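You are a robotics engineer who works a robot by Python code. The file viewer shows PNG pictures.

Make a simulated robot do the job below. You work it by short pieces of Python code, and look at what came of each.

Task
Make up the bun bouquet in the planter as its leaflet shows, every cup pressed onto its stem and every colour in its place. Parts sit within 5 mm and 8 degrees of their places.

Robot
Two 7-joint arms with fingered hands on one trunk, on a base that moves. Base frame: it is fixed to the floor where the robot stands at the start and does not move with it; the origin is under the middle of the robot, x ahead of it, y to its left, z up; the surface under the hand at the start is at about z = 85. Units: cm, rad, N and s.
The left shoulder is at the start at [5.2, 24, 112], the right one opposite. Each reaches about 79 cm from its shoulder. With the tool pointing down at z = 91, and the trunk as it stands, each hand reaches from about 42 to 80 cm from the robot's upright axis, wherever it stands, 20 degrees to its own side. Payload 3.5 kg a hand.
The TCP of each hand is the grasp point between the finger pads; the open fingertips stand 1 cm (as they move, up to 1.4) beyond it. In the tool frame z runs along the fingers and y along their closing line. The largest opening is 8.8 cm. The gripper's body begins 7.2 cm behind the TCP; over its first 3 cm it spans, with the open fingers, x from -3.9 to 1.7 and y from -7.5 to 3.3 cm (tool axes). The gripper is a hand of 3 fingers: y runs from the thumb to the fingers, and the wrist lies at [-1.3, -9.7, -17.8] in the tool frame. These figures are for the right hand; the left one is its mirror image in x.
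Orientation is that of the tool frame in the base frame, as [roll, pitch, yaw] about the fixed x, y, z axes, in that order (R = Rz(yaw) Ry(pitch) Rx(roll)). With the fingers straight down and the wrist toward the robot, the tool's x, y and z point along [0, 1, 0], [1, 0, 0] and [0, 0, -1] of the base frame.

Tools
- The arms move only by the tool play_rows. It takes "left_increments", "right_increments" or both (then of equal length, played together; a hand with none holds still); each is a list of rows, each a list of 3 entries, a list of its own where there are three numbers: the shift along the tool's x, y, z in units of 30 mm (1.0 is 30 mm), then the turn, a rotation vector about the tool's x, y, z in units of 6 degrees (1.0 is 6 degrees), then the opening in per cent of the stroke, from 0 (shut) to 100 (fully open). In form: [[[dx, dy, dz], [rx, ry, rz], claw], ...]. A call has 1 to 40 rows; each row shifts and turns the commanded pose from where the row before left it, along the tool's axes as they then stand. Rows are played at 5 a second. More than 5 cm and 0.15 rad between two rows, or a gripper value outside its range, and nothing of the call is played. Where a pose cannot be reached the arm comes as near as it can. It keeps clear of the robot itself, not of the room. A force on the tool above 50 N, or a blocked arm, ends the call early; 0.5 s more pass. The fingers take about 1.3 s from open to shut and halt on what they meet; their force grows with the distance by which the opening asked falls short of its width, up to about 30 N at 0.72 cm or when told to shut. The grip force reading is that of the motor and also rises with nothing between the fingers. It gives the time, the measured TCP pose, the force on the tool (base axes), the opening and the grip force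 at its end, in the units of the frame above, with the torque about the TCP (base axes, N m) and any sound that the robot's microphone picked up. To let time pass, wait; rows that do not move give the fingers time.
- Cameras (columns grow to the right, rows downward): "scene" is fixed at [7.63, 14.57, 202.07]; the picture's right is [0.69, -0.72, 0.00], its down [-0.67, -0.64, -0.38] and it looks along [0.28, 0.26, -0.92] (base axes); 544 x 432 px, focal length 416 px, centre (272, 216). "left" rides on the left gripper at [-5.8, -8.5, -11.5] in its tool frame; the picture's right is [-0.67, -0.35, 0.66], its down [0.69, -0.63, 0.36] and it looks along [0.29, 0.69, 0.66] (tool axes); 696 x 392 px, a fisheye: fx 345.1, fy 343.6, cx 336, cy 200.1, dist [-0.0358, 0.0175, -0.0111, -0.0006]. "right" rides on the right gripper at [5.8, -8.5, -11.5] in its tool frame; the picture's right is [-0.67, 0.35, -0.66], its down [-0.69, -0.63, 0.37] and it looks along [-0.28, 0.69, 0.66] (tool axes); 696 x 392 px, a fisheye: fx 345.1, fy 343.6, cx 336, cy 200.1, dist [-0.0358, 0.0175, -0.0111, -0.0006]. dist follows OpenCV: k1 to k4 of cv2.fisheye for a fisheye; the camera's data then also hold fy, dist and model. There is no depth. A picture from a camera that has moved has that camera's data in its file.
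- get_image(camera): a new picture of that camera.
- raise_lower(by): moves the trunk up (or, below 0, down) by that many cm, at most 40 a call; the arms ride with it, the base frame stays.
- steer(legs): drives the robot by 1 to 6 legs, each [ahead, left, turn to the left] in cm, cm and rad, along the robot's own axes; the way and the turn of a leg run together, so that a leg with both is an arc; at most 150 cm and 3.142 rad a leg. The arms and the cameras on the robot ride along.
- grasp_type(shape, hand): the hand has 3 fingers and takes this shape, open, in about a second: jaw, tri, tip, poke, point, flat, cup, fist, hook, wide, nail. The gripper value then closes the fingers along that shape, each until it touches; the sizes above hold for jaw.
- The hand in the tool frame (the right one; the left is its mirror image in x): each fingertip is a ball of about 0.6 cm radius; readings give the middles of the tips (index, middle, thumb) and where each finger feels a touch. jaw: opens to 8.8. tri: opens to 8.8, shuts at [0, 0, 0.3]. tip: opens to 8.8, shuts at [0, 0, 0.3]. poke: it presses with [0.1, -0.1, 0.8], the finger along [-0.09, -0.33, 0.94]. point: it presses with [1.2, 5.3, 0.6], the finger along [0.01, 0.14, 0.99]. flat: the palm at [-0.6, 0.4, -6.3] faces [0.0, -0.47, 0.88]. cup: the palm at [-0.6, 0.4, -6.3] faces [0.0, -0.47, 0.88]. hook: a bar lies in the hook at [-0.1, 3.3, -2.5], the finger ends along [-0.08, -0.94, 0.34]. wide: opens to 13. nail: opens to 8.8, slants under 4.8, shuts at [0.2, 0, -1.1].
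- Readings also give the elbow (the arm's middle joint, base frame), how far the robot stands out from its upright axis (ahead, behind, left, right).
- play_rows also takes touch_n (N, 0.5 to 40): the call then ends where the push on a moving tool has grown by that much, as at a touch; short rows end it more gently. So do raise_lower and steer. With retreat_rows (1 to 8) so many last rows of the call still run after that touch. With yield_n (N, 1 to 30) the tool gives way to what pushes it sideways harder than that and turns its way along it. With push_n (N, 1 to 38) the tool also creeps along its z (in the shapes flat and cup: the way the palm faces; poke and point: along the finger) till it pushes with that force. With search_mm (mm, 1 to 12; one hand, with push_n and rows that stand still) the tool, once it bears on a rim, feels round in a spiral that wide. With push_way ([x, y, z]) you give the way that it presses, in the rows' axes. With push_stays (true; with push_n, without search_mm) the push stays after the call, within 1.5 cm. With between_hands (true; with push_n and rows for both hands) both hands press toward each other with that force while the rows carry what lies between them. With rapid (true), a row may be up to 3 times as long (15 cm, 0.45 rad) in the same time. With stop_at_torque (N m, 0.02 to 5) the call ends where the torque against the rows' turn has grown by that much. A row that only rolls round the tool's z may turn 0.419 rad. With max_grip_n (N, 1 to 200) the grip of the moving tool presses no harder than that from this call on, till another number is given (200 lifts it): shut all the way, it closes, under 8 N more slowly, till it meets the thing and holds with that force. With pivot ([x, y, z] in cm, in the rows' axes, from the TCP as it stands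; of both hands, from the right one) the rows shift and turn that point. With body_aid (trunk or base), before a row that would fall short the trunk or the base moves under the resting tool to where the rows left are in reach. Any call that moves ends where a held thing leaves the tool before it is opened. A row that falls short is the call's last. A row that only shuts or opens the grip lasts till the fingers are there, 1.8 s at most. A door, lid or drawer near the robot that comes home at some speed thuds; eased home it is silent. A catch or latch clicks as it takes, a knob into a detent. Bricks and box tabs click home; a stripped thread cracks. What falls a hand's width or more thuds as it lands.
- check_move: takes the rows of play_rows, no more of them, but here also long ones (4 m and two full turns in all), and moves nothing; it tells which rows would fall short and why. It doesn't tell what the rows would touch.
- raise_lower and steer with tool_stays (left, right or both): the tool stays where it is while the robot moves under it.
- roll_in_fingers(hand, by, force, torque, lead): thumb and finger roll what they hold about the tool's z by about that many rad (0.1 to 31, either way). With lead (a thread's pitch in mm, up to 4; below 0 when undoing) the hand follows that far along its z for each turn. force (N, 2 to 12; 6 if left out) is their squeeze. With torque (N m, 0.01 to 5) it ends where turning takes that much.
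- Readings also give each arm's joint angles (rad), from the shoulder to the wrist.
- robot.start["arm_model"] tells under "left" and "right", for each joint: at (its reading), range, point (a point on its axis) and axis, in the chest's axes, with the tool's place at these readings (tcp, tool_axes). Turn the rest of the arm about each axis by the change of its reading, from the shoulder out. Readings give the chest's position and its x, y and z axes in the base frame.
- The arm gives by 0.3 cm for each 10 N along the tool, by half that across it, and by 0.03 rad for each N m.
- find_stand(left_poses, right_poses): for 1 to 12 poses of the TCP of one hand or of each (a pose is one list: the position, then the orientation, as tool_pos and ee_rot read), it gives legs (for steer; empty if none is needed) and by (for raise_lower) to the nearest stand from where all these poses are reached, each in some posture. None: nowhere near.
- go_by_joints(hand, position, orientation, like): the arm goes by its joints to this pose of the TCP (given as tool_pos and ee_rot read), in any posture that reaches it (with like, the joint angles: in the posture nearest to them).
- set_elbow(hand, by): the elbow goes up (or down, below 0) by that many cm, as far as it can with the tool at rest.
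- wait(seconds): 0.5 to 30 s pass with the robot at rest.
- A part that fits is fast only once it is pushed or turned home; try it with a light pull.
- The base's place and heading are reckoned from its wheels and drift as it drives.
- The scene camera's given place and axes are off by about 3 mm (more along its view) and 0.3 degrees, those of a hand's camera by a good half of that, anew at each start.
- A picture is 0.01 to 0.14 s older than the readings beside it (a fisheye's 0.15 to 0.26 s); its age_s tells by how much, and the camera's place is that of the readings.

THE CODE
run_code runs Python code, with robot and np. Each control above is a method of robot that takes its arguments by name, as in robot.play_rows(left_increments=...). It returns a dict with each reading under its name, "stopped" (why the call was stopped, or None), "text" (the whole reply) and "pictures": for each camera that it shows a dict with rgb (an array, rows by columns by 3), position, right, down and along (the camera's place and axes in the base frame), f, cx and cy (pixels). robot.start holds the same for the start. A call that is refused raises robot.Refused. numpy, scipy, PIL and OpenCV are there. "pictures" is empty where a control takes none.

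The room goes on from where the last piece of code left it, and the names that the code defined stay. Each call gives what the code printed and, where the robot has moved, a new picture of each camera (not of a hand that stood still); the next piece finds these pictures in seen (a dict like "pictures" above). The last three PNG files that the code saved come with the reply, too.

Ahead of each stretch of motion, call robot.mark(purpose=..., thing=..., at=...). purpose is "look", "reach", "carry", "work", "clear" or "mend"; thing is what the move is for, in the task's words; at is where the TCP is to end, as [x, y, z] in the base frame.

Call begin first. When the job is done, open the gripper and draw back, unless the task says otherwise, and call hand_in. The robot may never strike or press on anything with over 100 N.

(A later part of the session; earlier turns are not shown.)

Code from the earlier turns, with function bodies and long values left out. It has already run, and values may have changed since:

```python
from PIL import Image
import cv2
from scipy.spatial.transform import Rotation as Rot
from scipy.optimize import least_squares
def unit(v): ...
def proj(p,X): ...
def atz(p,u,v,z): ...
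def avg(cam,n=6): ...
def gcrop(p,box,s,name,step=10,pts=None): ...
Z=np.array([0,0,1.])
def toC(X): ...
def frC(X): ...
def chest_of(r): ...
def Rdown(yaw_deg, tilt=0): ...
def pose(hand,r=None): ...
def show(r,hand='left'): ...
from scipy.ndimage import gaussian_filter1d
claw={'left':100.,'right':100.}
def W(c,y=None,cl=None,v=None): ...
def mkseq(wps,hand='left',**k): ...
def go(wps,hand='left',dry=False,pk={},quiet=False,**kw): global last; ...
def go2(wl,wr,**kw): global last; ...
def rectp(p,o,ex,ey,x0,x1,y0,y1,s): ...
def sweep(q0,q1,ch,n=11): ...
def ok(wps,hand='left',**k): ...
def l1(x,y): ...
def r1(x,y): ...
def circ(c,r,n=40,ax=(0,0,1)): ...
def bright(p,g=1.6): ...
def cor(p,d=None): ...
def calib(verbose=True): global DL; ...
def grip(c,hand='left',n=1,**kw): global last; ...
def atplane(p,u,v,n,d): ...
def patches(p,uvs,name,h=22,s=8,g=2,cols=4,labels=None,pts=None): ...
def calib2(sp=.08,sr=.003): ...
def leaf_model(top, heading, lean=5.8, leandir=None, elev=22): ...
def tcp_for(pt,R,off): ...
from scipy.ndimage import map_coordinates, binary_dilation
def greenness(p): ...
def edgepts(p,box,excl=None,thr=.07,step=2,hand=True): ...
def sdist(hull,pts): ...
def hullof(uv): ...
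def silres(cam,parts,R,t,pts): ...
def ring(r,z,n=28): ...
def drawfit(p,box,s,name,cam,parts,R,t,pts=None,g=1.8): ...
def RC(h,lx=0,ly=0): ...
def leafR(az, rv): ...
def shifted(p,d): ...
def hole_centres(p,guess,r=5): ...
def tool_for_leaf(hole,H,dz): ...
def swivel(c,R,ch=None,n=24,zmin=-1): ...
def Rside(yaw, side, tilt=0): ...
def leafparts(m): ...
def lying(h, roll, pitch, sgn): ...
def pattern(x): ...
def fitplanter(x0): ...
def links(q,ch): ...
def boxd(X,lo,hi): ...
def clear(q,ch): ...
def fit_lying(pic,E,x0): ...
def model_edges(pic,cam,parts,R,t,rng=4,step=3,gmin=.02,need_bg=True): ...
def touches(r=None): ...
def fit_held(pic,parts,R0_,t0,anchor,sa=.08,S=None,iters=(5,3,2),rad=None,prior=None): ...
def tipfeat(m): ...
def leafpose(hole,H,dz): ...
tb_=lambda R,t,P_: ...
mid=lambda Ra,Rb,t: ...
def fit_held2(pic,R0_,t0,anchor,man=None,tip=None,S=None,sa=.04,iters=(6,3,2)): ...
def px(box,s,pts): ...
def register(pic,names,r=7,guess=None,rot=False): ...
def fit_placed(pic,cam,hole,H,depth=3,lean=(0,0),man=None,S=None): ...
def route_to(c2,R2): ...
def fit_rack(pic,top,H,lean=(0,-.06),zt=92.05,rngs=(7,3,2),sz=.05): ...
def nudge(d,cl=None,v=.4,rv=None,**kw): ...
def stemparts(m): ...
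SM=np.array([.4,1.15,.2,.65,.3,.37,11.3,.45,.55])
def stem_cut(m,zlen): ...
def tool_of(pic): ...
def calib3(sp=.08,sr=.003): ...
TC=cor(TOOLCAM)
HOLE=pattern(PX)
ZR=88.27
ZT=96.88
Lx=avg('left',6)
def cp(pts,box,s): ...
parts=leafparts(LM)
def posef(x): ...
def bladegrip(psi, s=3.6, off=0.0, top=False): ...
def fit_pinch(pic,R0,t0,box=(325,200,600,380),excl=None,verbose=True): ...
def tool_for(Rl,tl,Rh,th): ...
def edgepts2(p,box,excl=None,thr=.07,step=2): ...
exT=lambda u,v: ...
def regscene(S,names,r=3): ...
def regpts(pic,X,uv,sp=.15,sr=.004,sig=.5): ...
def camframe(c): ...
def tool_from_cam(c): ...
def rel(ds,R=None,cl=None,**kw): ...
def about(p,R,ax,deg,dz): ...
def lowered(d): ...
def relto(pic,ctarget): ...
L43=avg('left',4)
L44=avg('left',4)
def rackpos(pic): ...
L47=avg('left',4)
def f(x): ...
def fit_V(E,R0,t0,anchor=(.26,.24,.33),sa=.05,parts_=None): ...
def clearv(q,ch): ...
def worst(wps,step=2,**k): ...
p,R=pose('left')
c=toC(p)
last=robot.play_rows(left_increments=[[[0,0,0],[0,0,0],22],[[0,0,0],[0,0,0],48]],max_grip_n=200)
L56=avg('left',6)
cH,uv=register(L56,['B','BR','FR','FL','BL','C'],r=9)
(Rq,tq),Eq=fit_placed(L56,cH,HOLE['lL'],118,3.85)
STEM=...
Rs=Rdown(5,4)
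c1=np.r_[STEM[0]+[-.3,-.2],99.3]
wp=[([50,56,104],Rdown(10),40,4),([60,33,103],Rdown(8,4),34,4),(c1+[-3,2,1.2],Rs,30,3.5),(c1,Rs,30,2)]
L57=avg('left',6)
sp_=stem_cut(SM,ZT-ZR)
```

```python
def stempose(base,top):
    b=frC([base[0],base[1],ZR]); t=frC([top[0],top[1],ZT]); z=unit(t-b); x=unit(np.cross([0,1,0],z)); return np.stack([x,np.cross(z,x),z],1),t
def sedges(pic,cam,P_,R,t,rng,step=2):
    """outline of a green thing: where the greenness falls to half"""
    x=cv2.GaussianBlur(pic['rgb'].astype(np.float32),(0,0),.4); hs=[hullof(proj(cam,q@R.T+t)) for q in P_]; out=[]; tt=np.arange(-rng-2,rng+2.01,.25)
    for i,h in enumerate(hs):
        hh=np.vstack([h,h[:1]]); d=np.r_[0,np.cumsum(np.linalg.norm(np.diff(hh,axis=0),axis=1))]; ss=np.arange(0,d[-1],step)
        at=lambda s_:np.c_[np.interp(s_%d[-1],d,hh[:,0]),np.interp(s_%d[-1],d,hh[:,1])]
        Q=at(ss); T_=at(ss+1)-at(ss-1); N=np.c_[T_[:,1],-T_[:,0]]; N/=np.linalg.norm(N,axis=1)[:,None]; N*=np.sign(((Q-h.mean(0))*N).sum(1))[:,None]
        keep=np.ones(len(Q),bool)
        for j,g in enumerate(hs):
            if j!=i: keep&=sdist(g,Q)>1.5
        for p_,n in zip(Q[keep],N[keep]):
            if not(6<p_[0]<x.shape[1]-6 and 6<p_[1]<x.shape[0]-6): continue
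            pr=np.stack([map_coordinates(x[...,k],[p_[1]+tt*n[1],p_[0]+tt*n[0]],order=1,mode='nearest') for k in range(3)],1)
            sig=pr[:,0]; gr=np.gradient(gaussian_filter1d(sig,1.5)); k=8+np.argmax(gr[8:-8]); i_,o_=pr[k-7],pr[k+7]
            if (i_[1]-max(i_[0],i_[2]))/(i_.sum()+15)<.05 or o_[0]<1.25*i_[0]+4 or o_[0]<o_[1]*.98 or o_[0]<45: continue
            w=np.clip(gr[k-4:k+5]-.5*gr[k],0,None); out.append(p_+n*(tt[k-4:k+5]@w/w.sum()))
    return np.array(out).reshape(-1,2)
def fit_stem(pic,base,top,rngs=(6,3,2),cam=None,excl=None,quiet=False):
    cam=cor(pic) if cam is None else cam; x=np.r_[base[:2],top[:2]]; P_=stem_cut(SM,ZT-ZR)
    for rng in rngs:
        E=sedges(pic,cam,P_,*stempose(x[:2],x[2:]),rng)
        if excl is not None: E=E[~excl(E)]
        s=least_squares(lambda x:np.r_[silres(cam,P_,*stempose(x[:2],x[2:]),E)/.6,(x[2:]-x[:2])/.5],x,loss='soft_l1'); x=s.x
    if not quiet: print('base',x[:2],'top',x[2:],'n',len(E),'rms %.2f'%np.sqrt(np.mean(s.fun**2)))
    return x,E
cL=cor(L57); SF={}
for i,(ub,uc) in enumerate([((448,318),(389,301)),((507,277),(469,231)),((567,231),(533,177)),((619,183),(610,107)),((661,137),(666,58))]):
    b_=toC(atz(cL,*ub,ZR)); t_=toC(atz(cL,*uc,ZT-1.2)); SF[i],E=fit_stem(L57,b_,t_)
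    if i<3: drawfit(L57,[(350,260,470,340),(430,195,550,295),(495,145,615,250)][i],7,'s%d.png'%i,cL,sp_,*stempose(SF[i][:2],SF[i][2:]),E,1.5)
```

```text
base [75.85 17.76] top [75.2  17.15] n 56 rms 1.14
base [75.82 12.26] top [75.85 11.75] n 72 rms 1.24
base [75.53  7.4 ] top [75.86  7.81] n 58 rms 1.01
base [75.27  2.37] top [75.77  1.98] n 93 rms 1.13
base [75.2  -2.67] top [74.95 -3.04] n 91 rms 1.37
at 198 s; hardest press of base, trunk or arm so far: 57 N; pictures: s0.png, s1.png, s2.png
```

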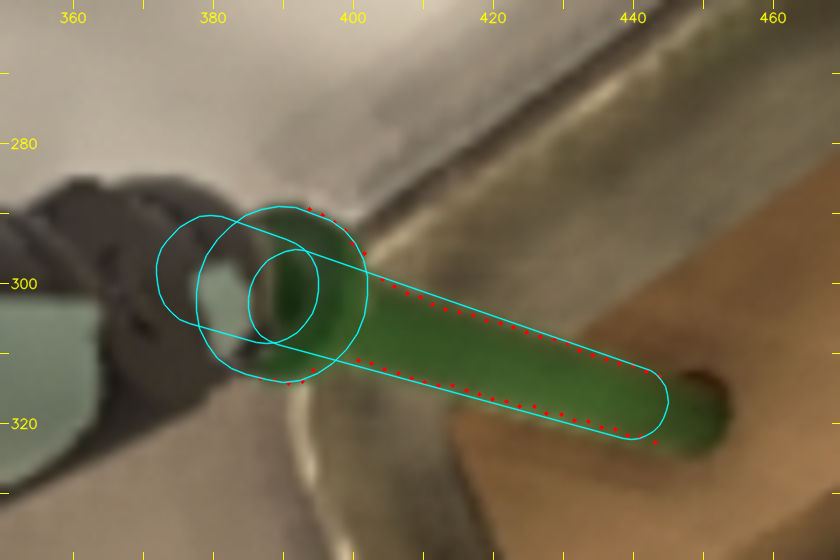

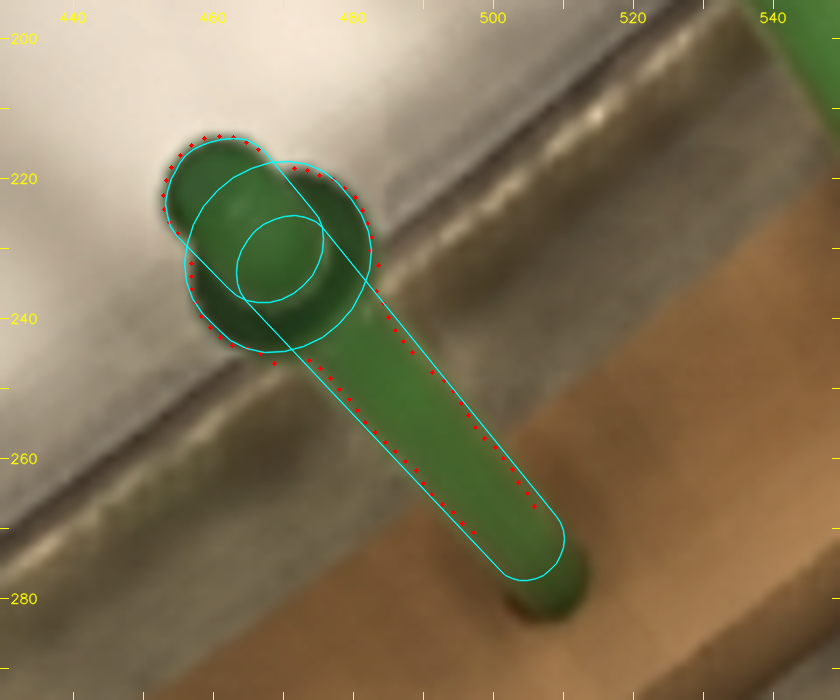

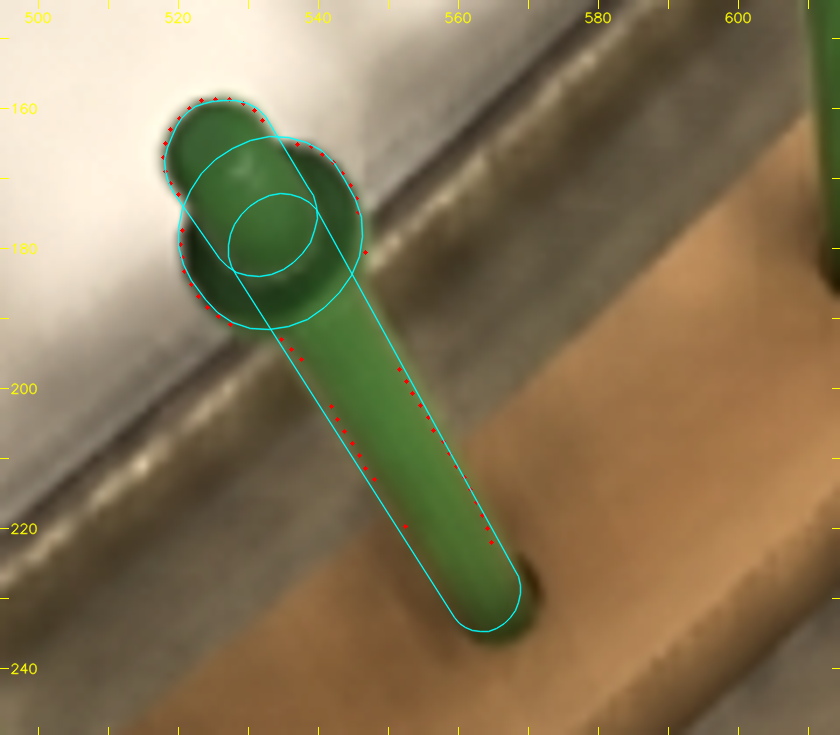

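```python
def fit_stem(pic,base,top,rngs=(6,3,2),cam=None,excl=None,quiet=False,sb=.05):
    cam=cor(pic) if cam is None else cam; x=np.r_[base[:2],top[:2]]; P_=stem_cut(SM,ZT-ZR)
    for rng in rngs:
        E=sedges(pic,cam,P_,*stempose(x[:2],x[2:]),rng)
        if excl is not None: E=E[~excl(E)]
        s=least_squares(lambda x:np.r_[silres(cam,P_,*stempose(x[:2],x[2:]),E)/.6,(x[2:]-x[:2])/.5,(x[:2]-base[:2])/sb*3],x,loss='soft_l1',f_scale=2); x=s.x
    if not quiet: print('base',x[:2],'top',x[2:],'n',len(E),'rms %.2f'%np.sqrt(np.mean(s.fun**2)))
    return x,E
data=[]
for pic,ub,uc in [(L43,(540,256),(492,178)),(L44,(525,240),(465,158)),(L47,(516,235),(436,128)),(L57,(507.3,277.5),(469,231)),(L57,(565.5,230.3),(533,177))]:
    c_=cor(pic); b_=toC(atz(c_,*ub,ZR)); x,E=fit_stem(pic,b_,toC(atz(c_,*uc,ZT-1.2)),rngs=(9,6,4)); data.append([pic,c_,b_,x,E])
for it in range(2):
    def unpack(v): return np.r_[v[:6],SM[6:]],v[6:].reshape(-1,4)
    def f(v):
        m,X=unpack(v); P_=stem_cut(m,ZT-ZR)
        return np.concatenate([np.r_[silres(d[1],P_,*stempose(x[:2],x[2:]),d[4])/.6,(x[:2]-d[2][:2])/.02] for d,x in zip(data,X)])
    s=least_squares(f,np.r_[SM[:6],np.ravel([d[3] for d in data])],loss='soft_l1'); SM,X=unpack(s.x); print(SM,np.sqrt(np.mean(s.fun**2)))
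    for d,x in zip(data,X): d[3]=x; d[4]=sedges(d[0],d[1],stem_cut(SM,ZT-ZR),*stempose(x[:2],x[2:]),3)
sp_=stem_cut(SM,ZT-ZR)
drawfit(L43,(430,115,580,280),5,'a.png',data[0][1],sp_,*stempose(X[0][:2],X[0][2:]),data[0][4],1.5)
for i,(ub,uc) in enumerate([((448.3,318.5),(389,301)),((507.3,277.5),(469,231)),((565.5,230.3),(533,177)),((619,183),(610,107)),((661,137),(666,58))]):
    b_=toC(atz(cL,*ub,ZR)); t_=toC(atz(cL,*uc,ZT-1.2)); SF[i],E=fit_stem(L57,b_,t_)
    if i<1: drawfit(L57,(350,260,470,340),7,'s%d.png'%i,cL,sp_,*stempose(SF[i][:2],SF[i][2:]),E,1.5)
```

```text
base [ 75.98 -10.2 ] top [ 76.   -10.09] n 88 rms 1.83
base [75.99 -9.2 ] top [75.91 -9.41] n 101 rms 1.80
base [75.86 -8.79] top [75.76 -8.8 ] n 123 rms 2.55
base [75.4  12.23] top [75.88 11.75] n 72 rms 1.43
base [75.39  7.38] top [75.87  7.82] n 55 rms 1.07
[ 0.37  1.24  0.13  0.67  0.29  0.34 11.3   0.45  0.55] 1.2620427699815413
[ 0.37  1.24  0.14  0.66  0.29  0.34 11.3   0.45  0.55] 1.006509160262897
base [75.39 17.3 ] top [75.31 17.28] n 56 rms 0.82
base [75.41 12.22] top [75.89 11.75] n 69 rms 1.01
base [75.39  7.37] top [75.87  7.82] n 56 rms 0.55
base [75.22  2.39] top [75.78  1.98] n 92 rms 0.77
base [75.17 -2.63] top [74.96 -3.06] n 96 rms 1.09
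at 198 s; hardest press of base, trunk or arm so far: 57 N; pictures: a.png, s0.png
```

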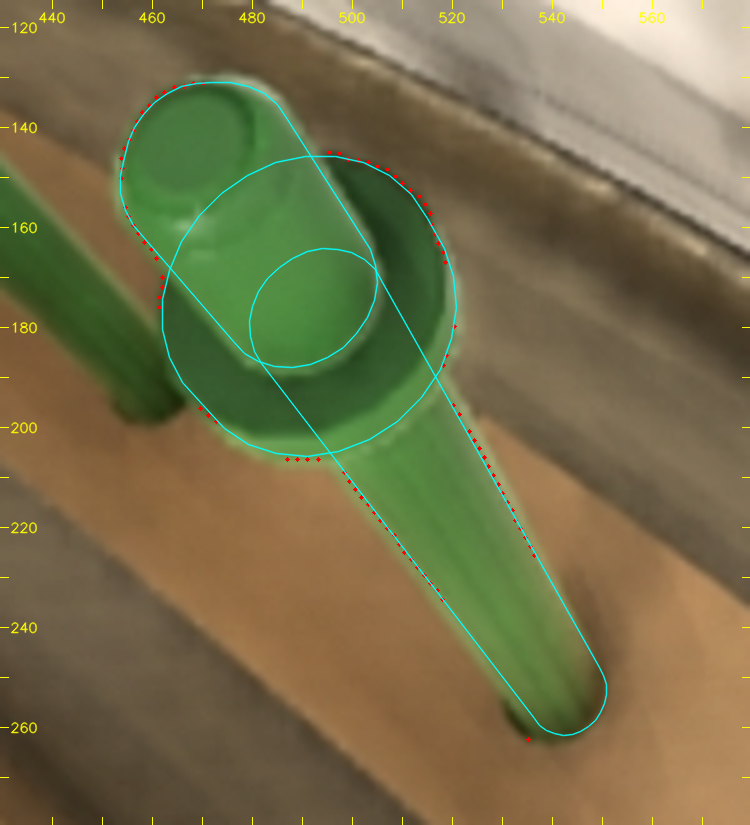

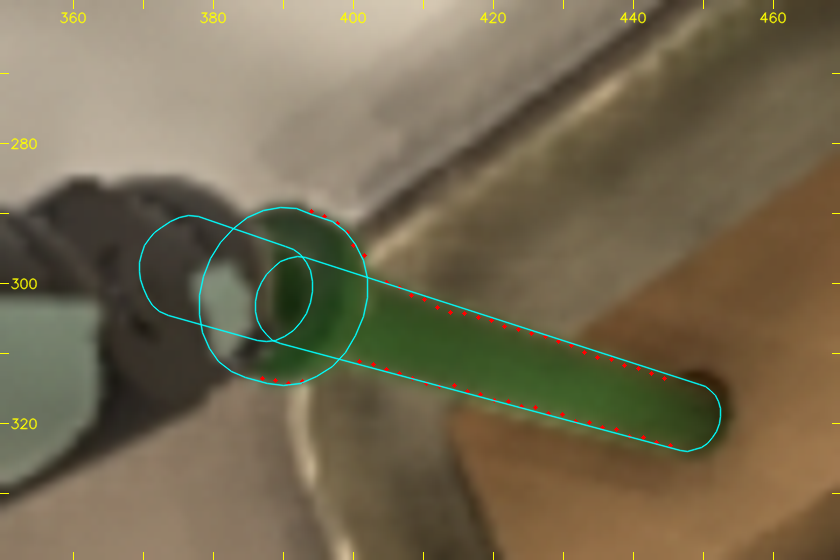

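```python
VOFF=np.array([.24,.2,.33])
def take_stem(pic,x,yaw,depth=3.0):
    global last
    Rl,tl=stempose(x[:2],x[2:]); pt=toC(tl-Rl[:,2]*depth); Rk=Rdown(yaw); ct=relto(pic,tcp_for(pt,Rk,VOFF))
    top=relto(pic,tcp_for(toC(tl),Rk,VOFF))
    go([(top+[0,0,.9],Rk,30,1.2),(ct+[0,0,.4],Rk,26,1.2),(ct,Rk,13,.5)],pk=dict(blend=.8),quiet=True)
    last=robot.play_rows(left_increments=[[[0,0,0],[0,0,0],0]],max_grip_n=1.3); claw['left']=0; show(last)
take_stem(L57,SF[0],5)
L58=avg('left',4)
drawfit(L58,(280,200,480,340),5.5,'a.png',cor(L58),sp_,*stempose(SF[0][:2],SF[0][2:]),None,1.8)
```

```text
t 200.5 stopped: stopped in row 1 (left hand): the held thing left the tool; the commanded pose is now the measured one | C [75.15 17.23 94.1 ] yaw 4.8 z [-0. -0. -1.] F [ 1.08 -0.24  0.8 ] T [ 0.02 -0.02  0.01] open 0.05 grip 4.7
   q [ 0.79  0.04  0.87  1.52  0.15 -1.68  0.33] elbow [ 39.36  11.71 101.56] tips [[-0.53, 0.48, 0.39], [0.88, 0.72, 0.42], [0.09, -0.73, 0.34]]
   > left_touch: [[0.01, 0.29, 0.43], [0.61, 0.26, 0.43], [0.17, -0.29, 0.3]]
   > left joints allow a turn about the tool's z of: [1.745, -1.745]
   > hardest press of base, trunk or arm so far: 57 N
   > stops so far: 1
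   > stopped in row 1 (left hand): the held thing left the tool; the commanded pose is now the measured one
at 201 s; hardest press of base, trunk or arm so far: 57 N; pictures: scene, left, a.png
```

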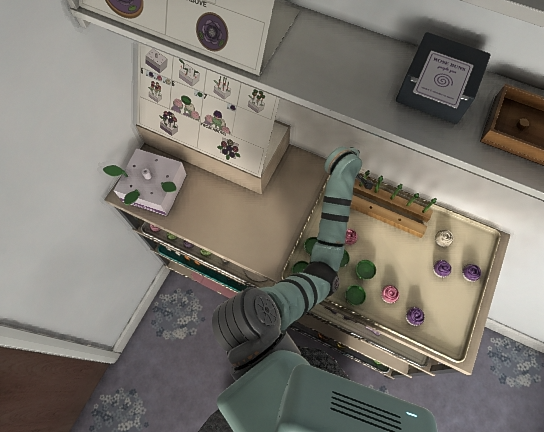

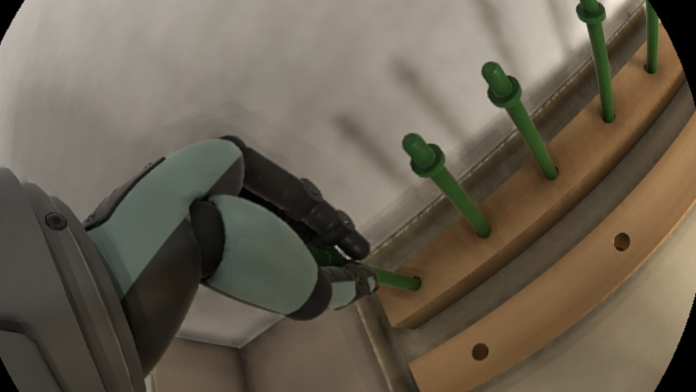

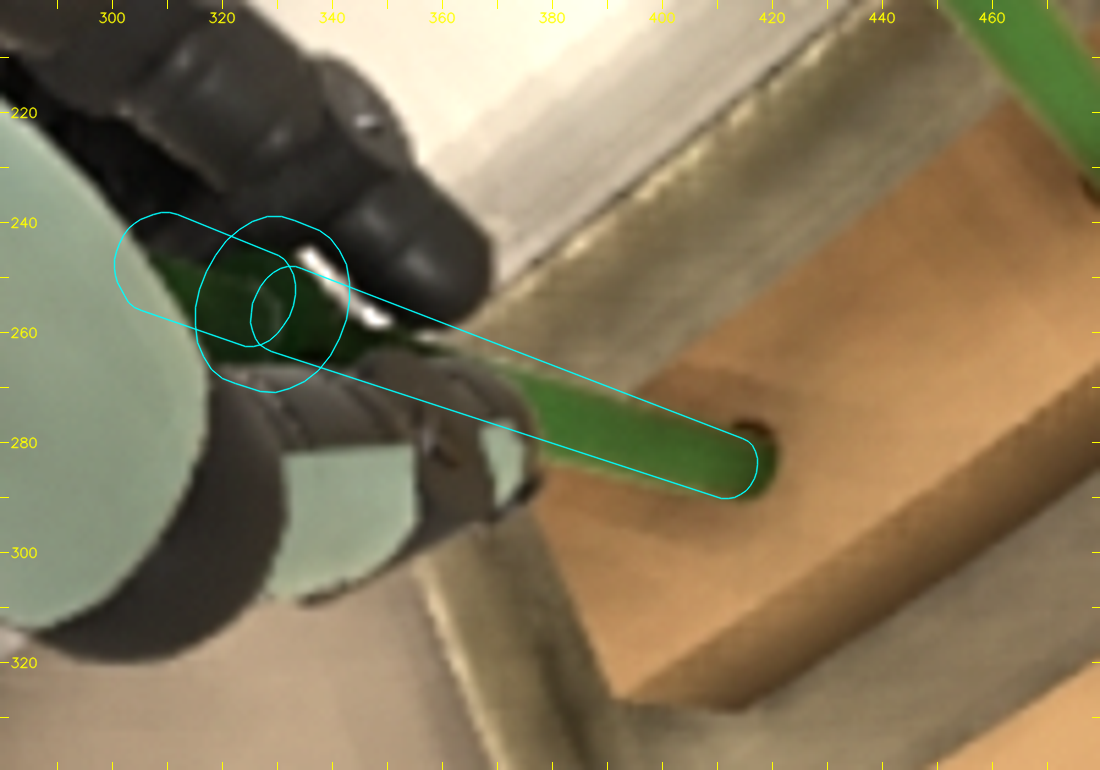

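```python
robot.mark(purpose='carry',thing='stem 1 to the back hole of the planter',at=[float(v) for v in frC(HOLE['B']+[0,0,11])])
rel([(0,0,1.,.5),(0,0,3.4,.8)],max_grip_n=1.3)
L59=avg('left',6)
gcrop(bright(L59,1.8),(280,200,480,340),5.5,'a.png')
```

```text
t 202.2 stopped: None | C [75.2  17.25 97.51] yaw 4.8 z [-0. -0. -1.] F [-0.55  0.59  0.4 ] T [ 0.02 -0.02  0.  ] open 0.39 grip 2.0
   q [ 0.85  0.04  0.89  1.56  0.15 -1.78  0.34] elbow [ 40.38  11.43 103.25] tips [[-0.54, 0.39, 0.24], [0.99, 0.74, 0.42], [-0.02, -0.73, 0.13]]
   > left_touch: [-, [0.82, 0.3, 0.31], [0.36, -0.37, 0.07]]
   > left joints allow a turn about the tool's z of: [1.745, -1.745]
   > hardest press of base, trunk or arm so far: 57 N
   > stops so far: 1
at 202 s; hardest press of base, trunk or arm so far: 57 N; pictures: scene, left, a.png
```

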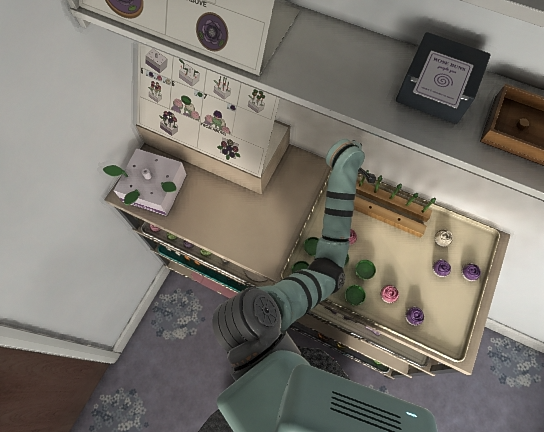

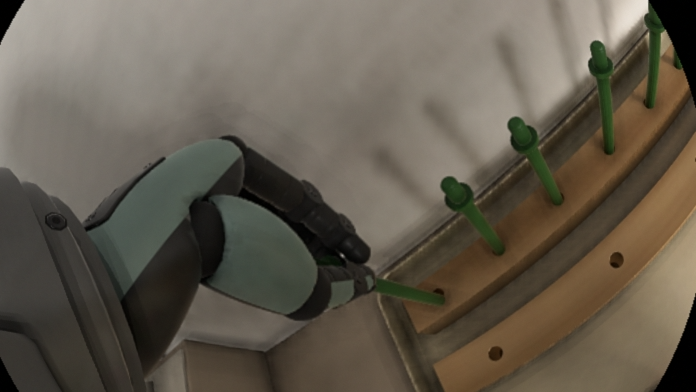

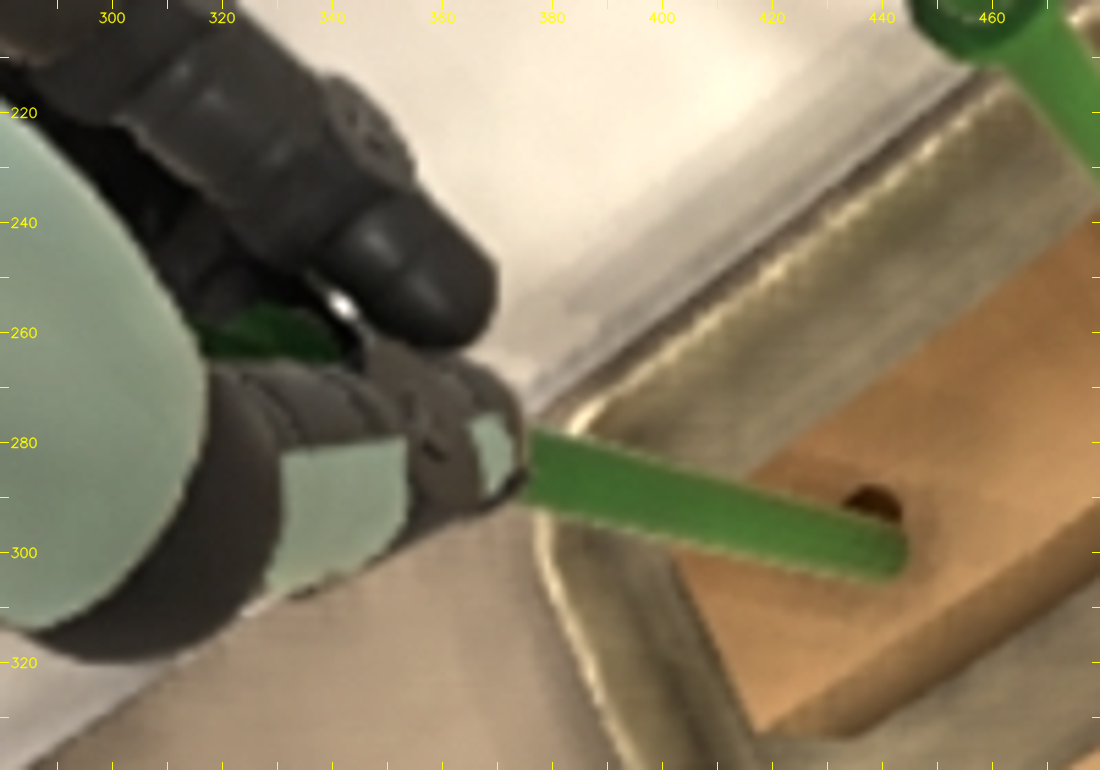

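```python
L60=avg('left',3)
gcrop(bright(L60,1.8),(280,200,480,340),5.5,'a.png')
Image.fromarray(L60['rgb']).save('b.png')
print(np.abs(L60['rgb'].astype(float)-L59['rgb'])[250:320,300:460].max())
```

```text
3.0
at 202 s; hardest press of base, trunk or arm so far: 57 N; pictures: a.png, b.png
```

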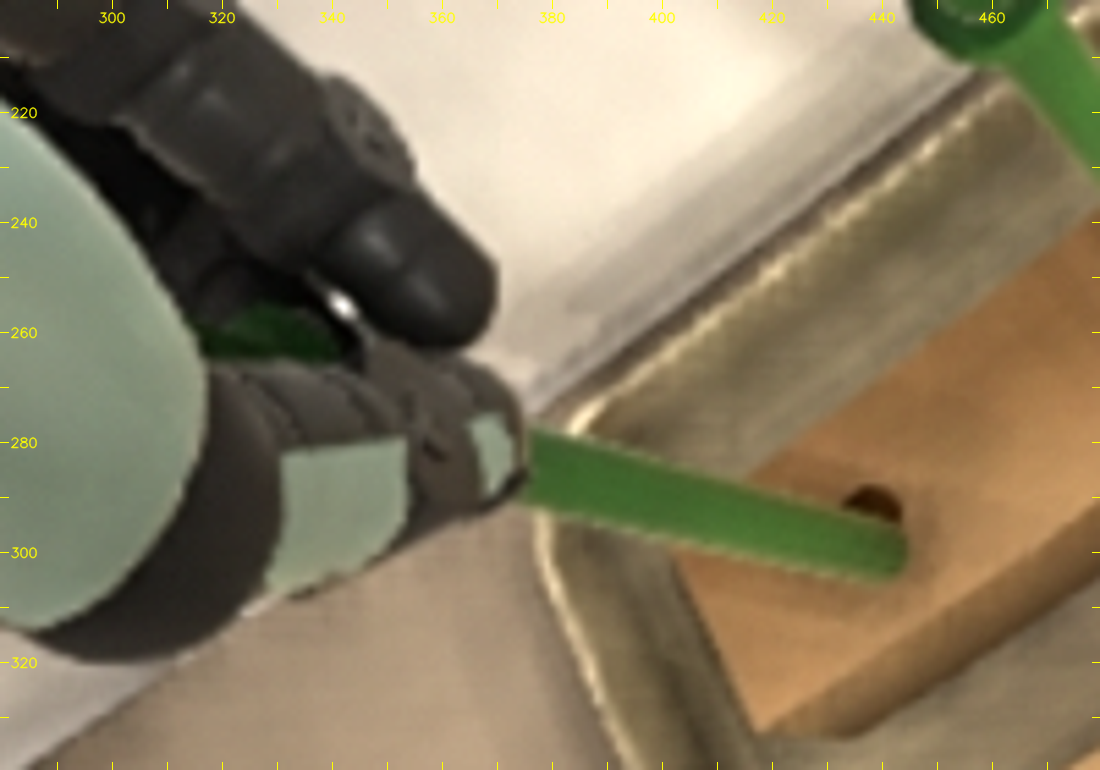

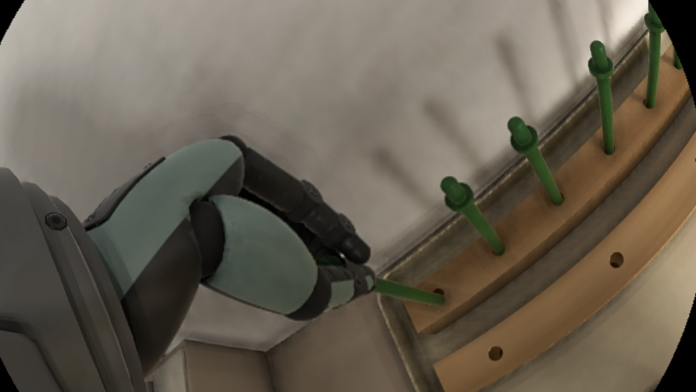

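```python
pt_,Rt_=tool_of(L59); print(toC(pt_),toC(tool_of(L58)[0]))
uvh=cp([(873,513)],(280,200),5.5)[0]; hb=atz(cor(L59),*uvh,ZR); print('hole',toC(hb),Rt_.T@(hb-pt_))
Em=cp([(540,428),(640,455),(750,484),(850,510),(890,521),(908,550),(890,580),(850,576),(750,556),(640,531),(540,508)],(280,200),5.5)
for SL_ in (11.0,11.3,11.6):
    m=SM.copy(); m[6]=SL_; P_=stemparts(m); a=np.array([.6,-.05,.2])
    def ps(x): R=Rot.from_rotvec([x[0],x[1],0]).as_matrix()@np.diag([1,-1,-1.]); return R,a+np.r_[x[2:4],0]+R[:,2]*(ZT-(94.1-.2))
    s=least_squares(lambda x:np.r_[silres(TC,P_[2:],*ps(x),Em)/.6,x[2:4]/.08],np.zeros(4)); R_,t_=ps(s.x)
    ft=t_-R_[:,2]*SL_; print(SL_,'foot in tool',ft,'world',toC(pt_+Rt_@ft),'cost',s.cost,np.degrees(s.x[:2]),s.x[2:])
```

```text
[75.11 17.24 97.48] [75.18 17.16 94.2 ]
hole [75.19 17.25 88.27] [0.01 0.1  9.21]
11.0 foot in tool [-0.26 -0.98  8.12] world [74.14 16.89 89.36] cost 5.212557704934039 [ 5.81 -7.04] [ 0.12 -0.12]
11.3 foot in tool [-0.17 -0.86  8.44] world [74.26 16.99 89.04] cost 5.5568466593834795 [ 4.71 -6.14] [ 0.12 -0.12]
11.6 foot in tool [-0.08 -0.73  8.76] world [74.37 17.09 88.71] cost 5.959481858827494 [ 3.71 -5.32] [ 0.12 -0.13]
at 202 s; hardest press of base, trunk or arm so far: 57 N; pictures: none, as the robot has not moved
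```

```python
robot.mark(purpose='mend',thing='stem 1: back into its rack hole for a better grip',at=[float(v) for v in pose('left')[0]+frC([.9,.25,-2.5])])
rel([(.9,.25,-.2,.6)])
L61=avg('left',3)
gcrop(bright(L61,1.8),(280,200,480,340),5.5,'a.png',pts=Em)
```

```text
t 203.1 stopped: None | C [76.09 17.56 97.37] yaw 4.8 z [-0. -0. -1.] F [-0.56 -0.45  0.3 ] T [-0.01  0.    0.01] open 0.35 grip 1.1
   q [ 0.86  0.07  0.89  1.52  0.15 -1.76  0.34] elbow [ 40.89  11.33 103.65] tips [[-0.49, 0.45, 0.21], [0.99, 0.74, 0.42], [-0.02, -0.73, 0.13]]
   > left_touch: [-, [0.79, 0.36, 0.26], [0.37, -0.41, 0.12]]
   > left joints allow a turn about the tool's z of: [1.745, -1.745]
   > hardest press of base, trunk or arm so far: 57 N
   > stops so far: 1
at 203 s; hardest press of base, trunk or arm so far: 57 N; pictures: scene, left, a.png
```

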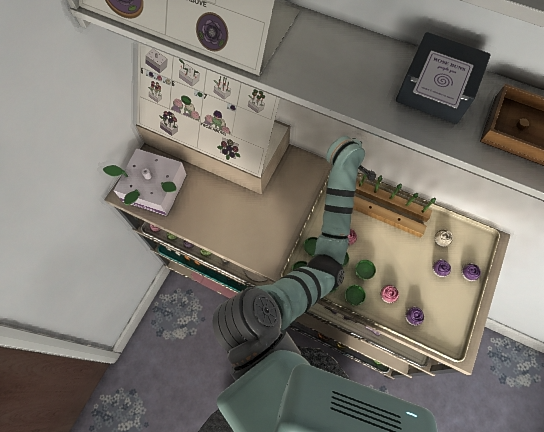

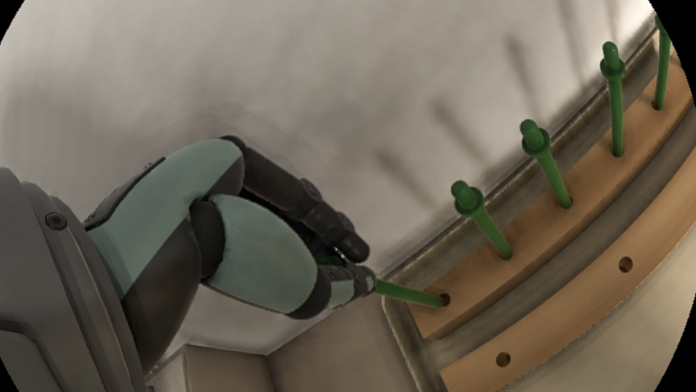

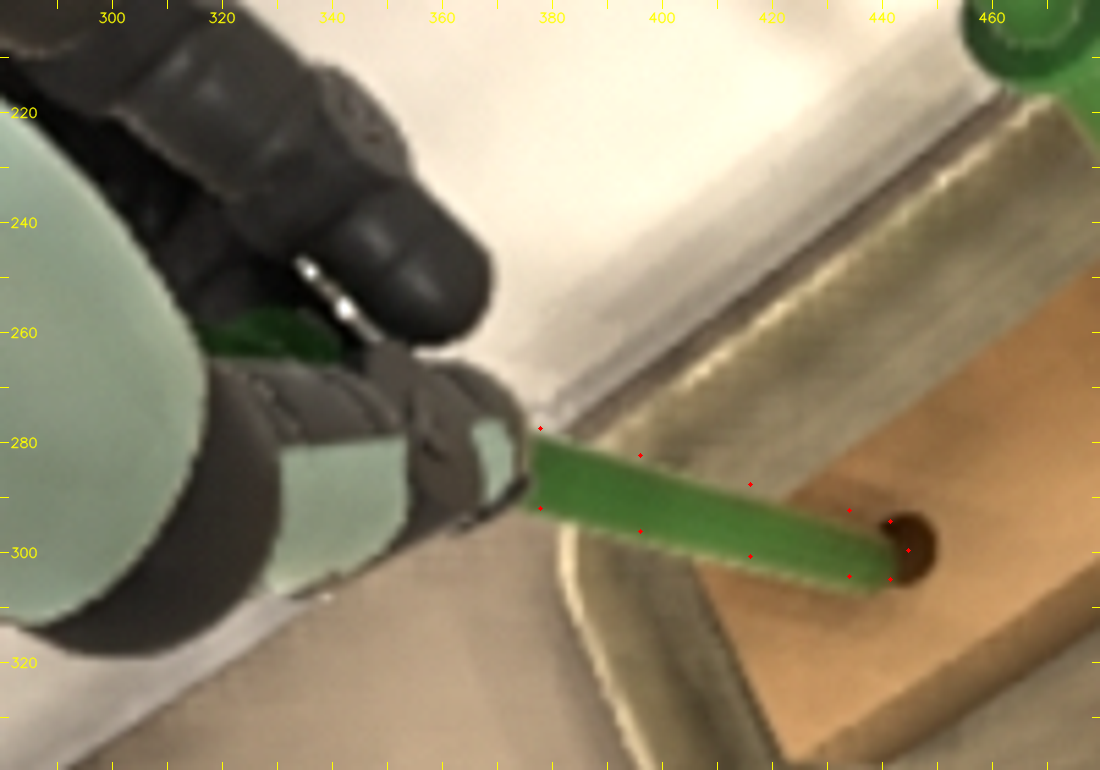

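```python
c_=cor(L61); hb=toC(atz(c_,*cp([(907,548)],(280,200),5.5)[0],ZR)); uf=cp([(878,561)],(280,200),5.5)[0]
for z_ in (88.4,88.65,88.9): print(z_,hb-toC(atz(c_,*uf,z_)))
d=hb-toC(atz(c_,*uf,88.75))
rel([(d[0],d[1],0,.3),(d[0],d[1],-.9,.35)])
L62=avg('left',3)
gcrop(bright(L62,1.8),(280,200,480,340),5.5,'a.png',pts=Em)
```

```text
88.4 [-0.03 -0.35 -0.13]
88.65 [ 0.06 -0.27 -0.38]
88.9 [ 0.15 -0.19 -0.63]
t 204.4 stopped: None | C [76.22 17.33 96.43] yaw 4.8 z [-0. -0. -1.] F [0.35 0.1  0.7 ] T [ 0.03 -0.01  0.04] open 0.36 grip 1.1
   q [ 0.84  0.07  0.88  1.5   0.14 -1.72  0.34] elbow [ 40.59  11.9  103.19] tips [[-0.49, 0.45, 0.21], [0.99, 0.74, 0.42], [-0.02, -0.73, 0.13]]
   > left_touch: [-, [0.77, 0.29, 0.35], [0.45, -0.43, 0.27]]
   > left joints allow a turn about the tool's z of: [1.745, -1.571]
   > hardest press of base, trunk or arm so far: 57 N
   > stops so far: 1
at 204 s; hardest press of base, trunk or arm so far: 57 N; pictures: scene, left, a.png
```

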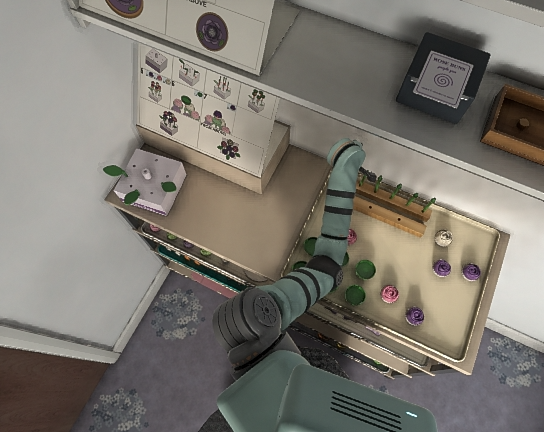

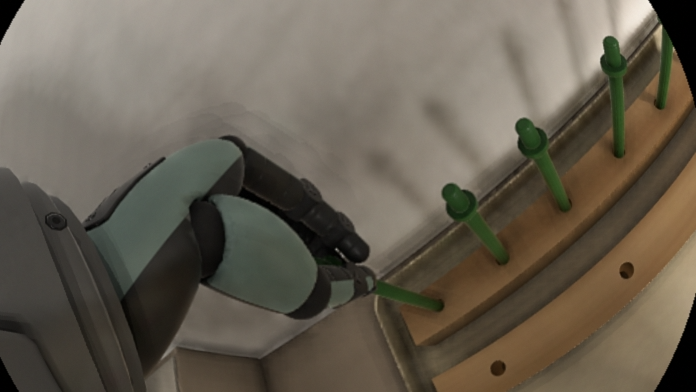

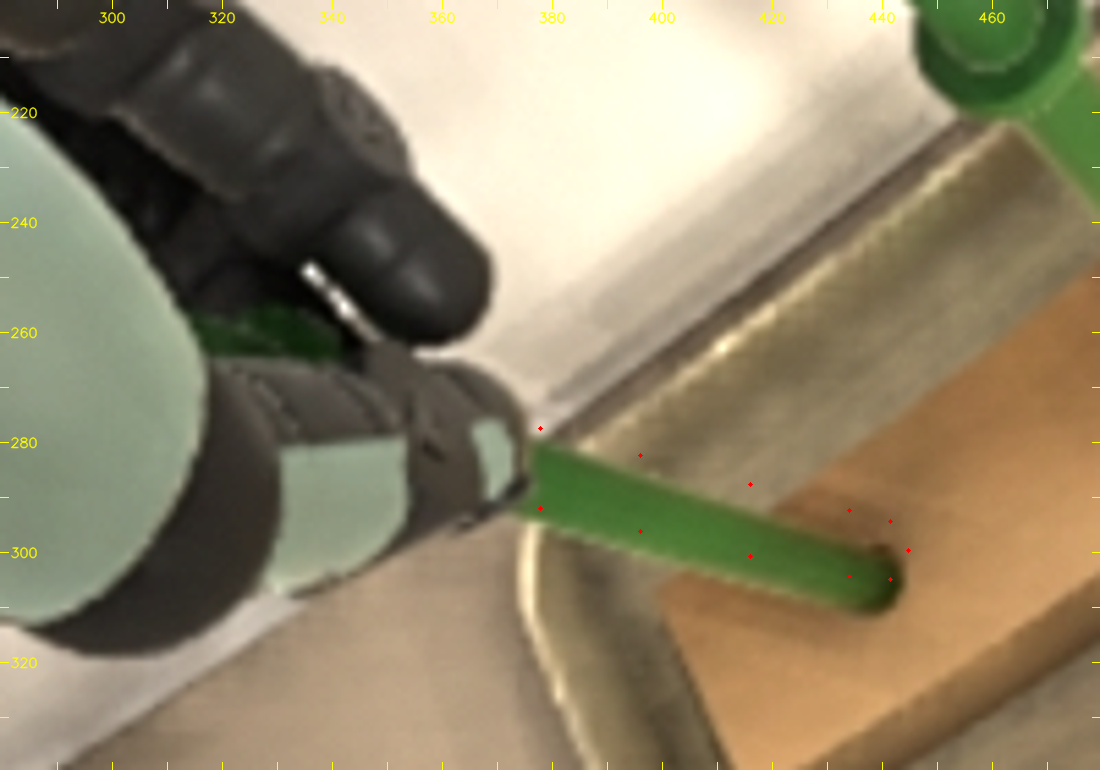

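```python
rel([(-.3,-.25,-.5,.4),(-.8,-.62,-1.3,.5),(-.8,-.62,-2.1,.5)])
last=robot.play_rows(left_increments=[[[0,0,0],[0,0,0],32]],max_grip_n=200); claw['left']=32; show(last)
for n in ('h9','h10','h21','h22','h24','h25','h26','h27'):
    v=globals()[n]
    try:
        R_,t_=(v['R'],v['t']) if isinstance(v,dict) else v[:2]
        z=R_[:,2]; k=(-.2-t_[0])/z[0]; print(n,'axis',z,'top',t_,'at x=-.2',t_+k*z)
    except Exception as e: print(n,type(v),e)
```

```text
t 205.9 stopped: None | C [75.32 16.67 94.56] yaw 4.8 z [-0. -0. -1.] F [-0.23  0.28  0.5 ] T [ 0.    0.   -0.01] open 0.53 grip 1.7
   q [ 0.8   0.04  0.86  1.51  0.13 -1.68  0.34] elbow [ 39.45  11.81 101.96] tips [[-0.49, 0.45, 0.21], [0.98, 0.76, 0.4], [-0.02, -0.73, 0.13]]
   > left_touch: [-, [0.78, 0.31, 0.44], [0.45, -0.51, -0.08]]
   > left joints allow a turn about the tool's z of: [1.745, -1.745]
   > hardest press of base, trunk or arm so far: 57 N
   > stops so far: 1
t 207.3 stopped: None | C [75.3  16.67 94.53] yaw 4.8 z [-0. -0. -1.] F [-0.62  1.03 -0.2 ] T [ 0.   -0.02  0.  ] open 2.7 grip 0.0
   q [ 0.8   0.04  0.86  1.51  0.14 -1.68  0.34] elbow [ 39.45  11.81 101.96] tips [[-0.57, 1.96, 0.29], [1.04, 2.01, 0.32], [0.0, -1.97, 0.26]]
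   > left joints allow a turn about the tool's z of: [1.745, -1.745]
   > hardest press of base, trunk or arm so far: 57 N
   > stops so far: 1
h9 <class 'numpy.ndarray'> invalid index to scalar variable.
h10 <class 'numpy.ndarray'> too many indices for array: array is 1-dimensional, but 2 were indexed
h21 <class 'numpy.ndarray'> not enough values to unpack (expected 2, got 1)
h22 <class 'numpy.ndarray'> too many indices for array: array is 1-dimensional, but 2 were indexed
h24 <class 'numpy.ndarray'> too many indices for array: array is 1-dimensional, but 2 were indexed
h25 <class 'numpy.ndarray'> invalid index to scalar variable.
h26 <class 'numpy.ndarray'> invalid index to scalar variable.
h27 <class 'numpy.ndarray'> invalid index to scalar variable.
at 207 s; hardest press of base, trunk or arm so far: 57 N; pictures: scene, left
```

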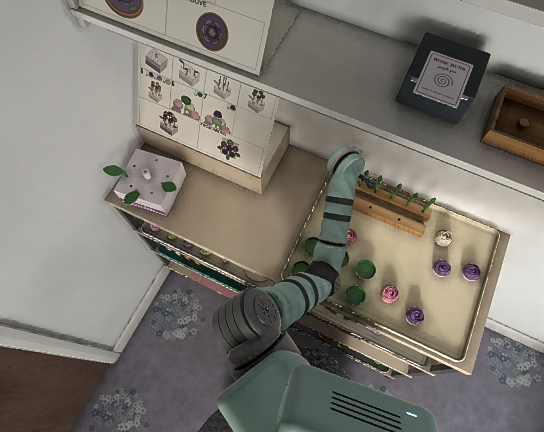

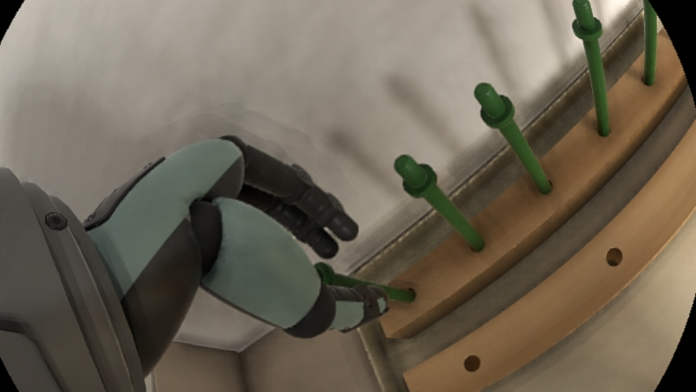

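```python
for n in ('h21','h22','h24','h25','h26','h27','Rrel','trel','touch9','touch10'): print(n,globals()[n])
ims=[np.array(Image.fromarray(bright(globals()[n],1.6)['rgb'][140:392,180:480]).resize((450,378))) for n in ('L18','L19','L20','L21','L22','L23','L24','L25','L26')]
Image.fromarray(np.vstack([np.hstack(ims[i:i+3]) for i in (0,3,6)])).save('a.png')
```

```text
h21 [[337.11 342.88]]
h22 [[388.33 299.05]
 [279.48 167.43]
 [318.41 159.  ]]
h24 [[349.28 187.93]
 [325.81 258.99]
 [438.97 270.43]
 [407.66 216.13]]
h25 [393.23 178.79]
h26 [319.31 172.04]
h27 [329.47 167.63]
Rrel [[ 0.78 -0.54  0.3 ]
 [-0.35  0.    0.94]
 [-0.51 -0.84 -0.19]]
trel [-2.6   0.36  2.35]
touch9 [[-0.21  0.85 -1.03]
 [ 0.33  1.23 -0.77]]
touch10 [[-0.16  0.71 -0.84]
 [ 0.63  1.08 -0.71]]
at 207 s; hardest press of base, trunk or arm so far: 57 N; pictures: a.png
```

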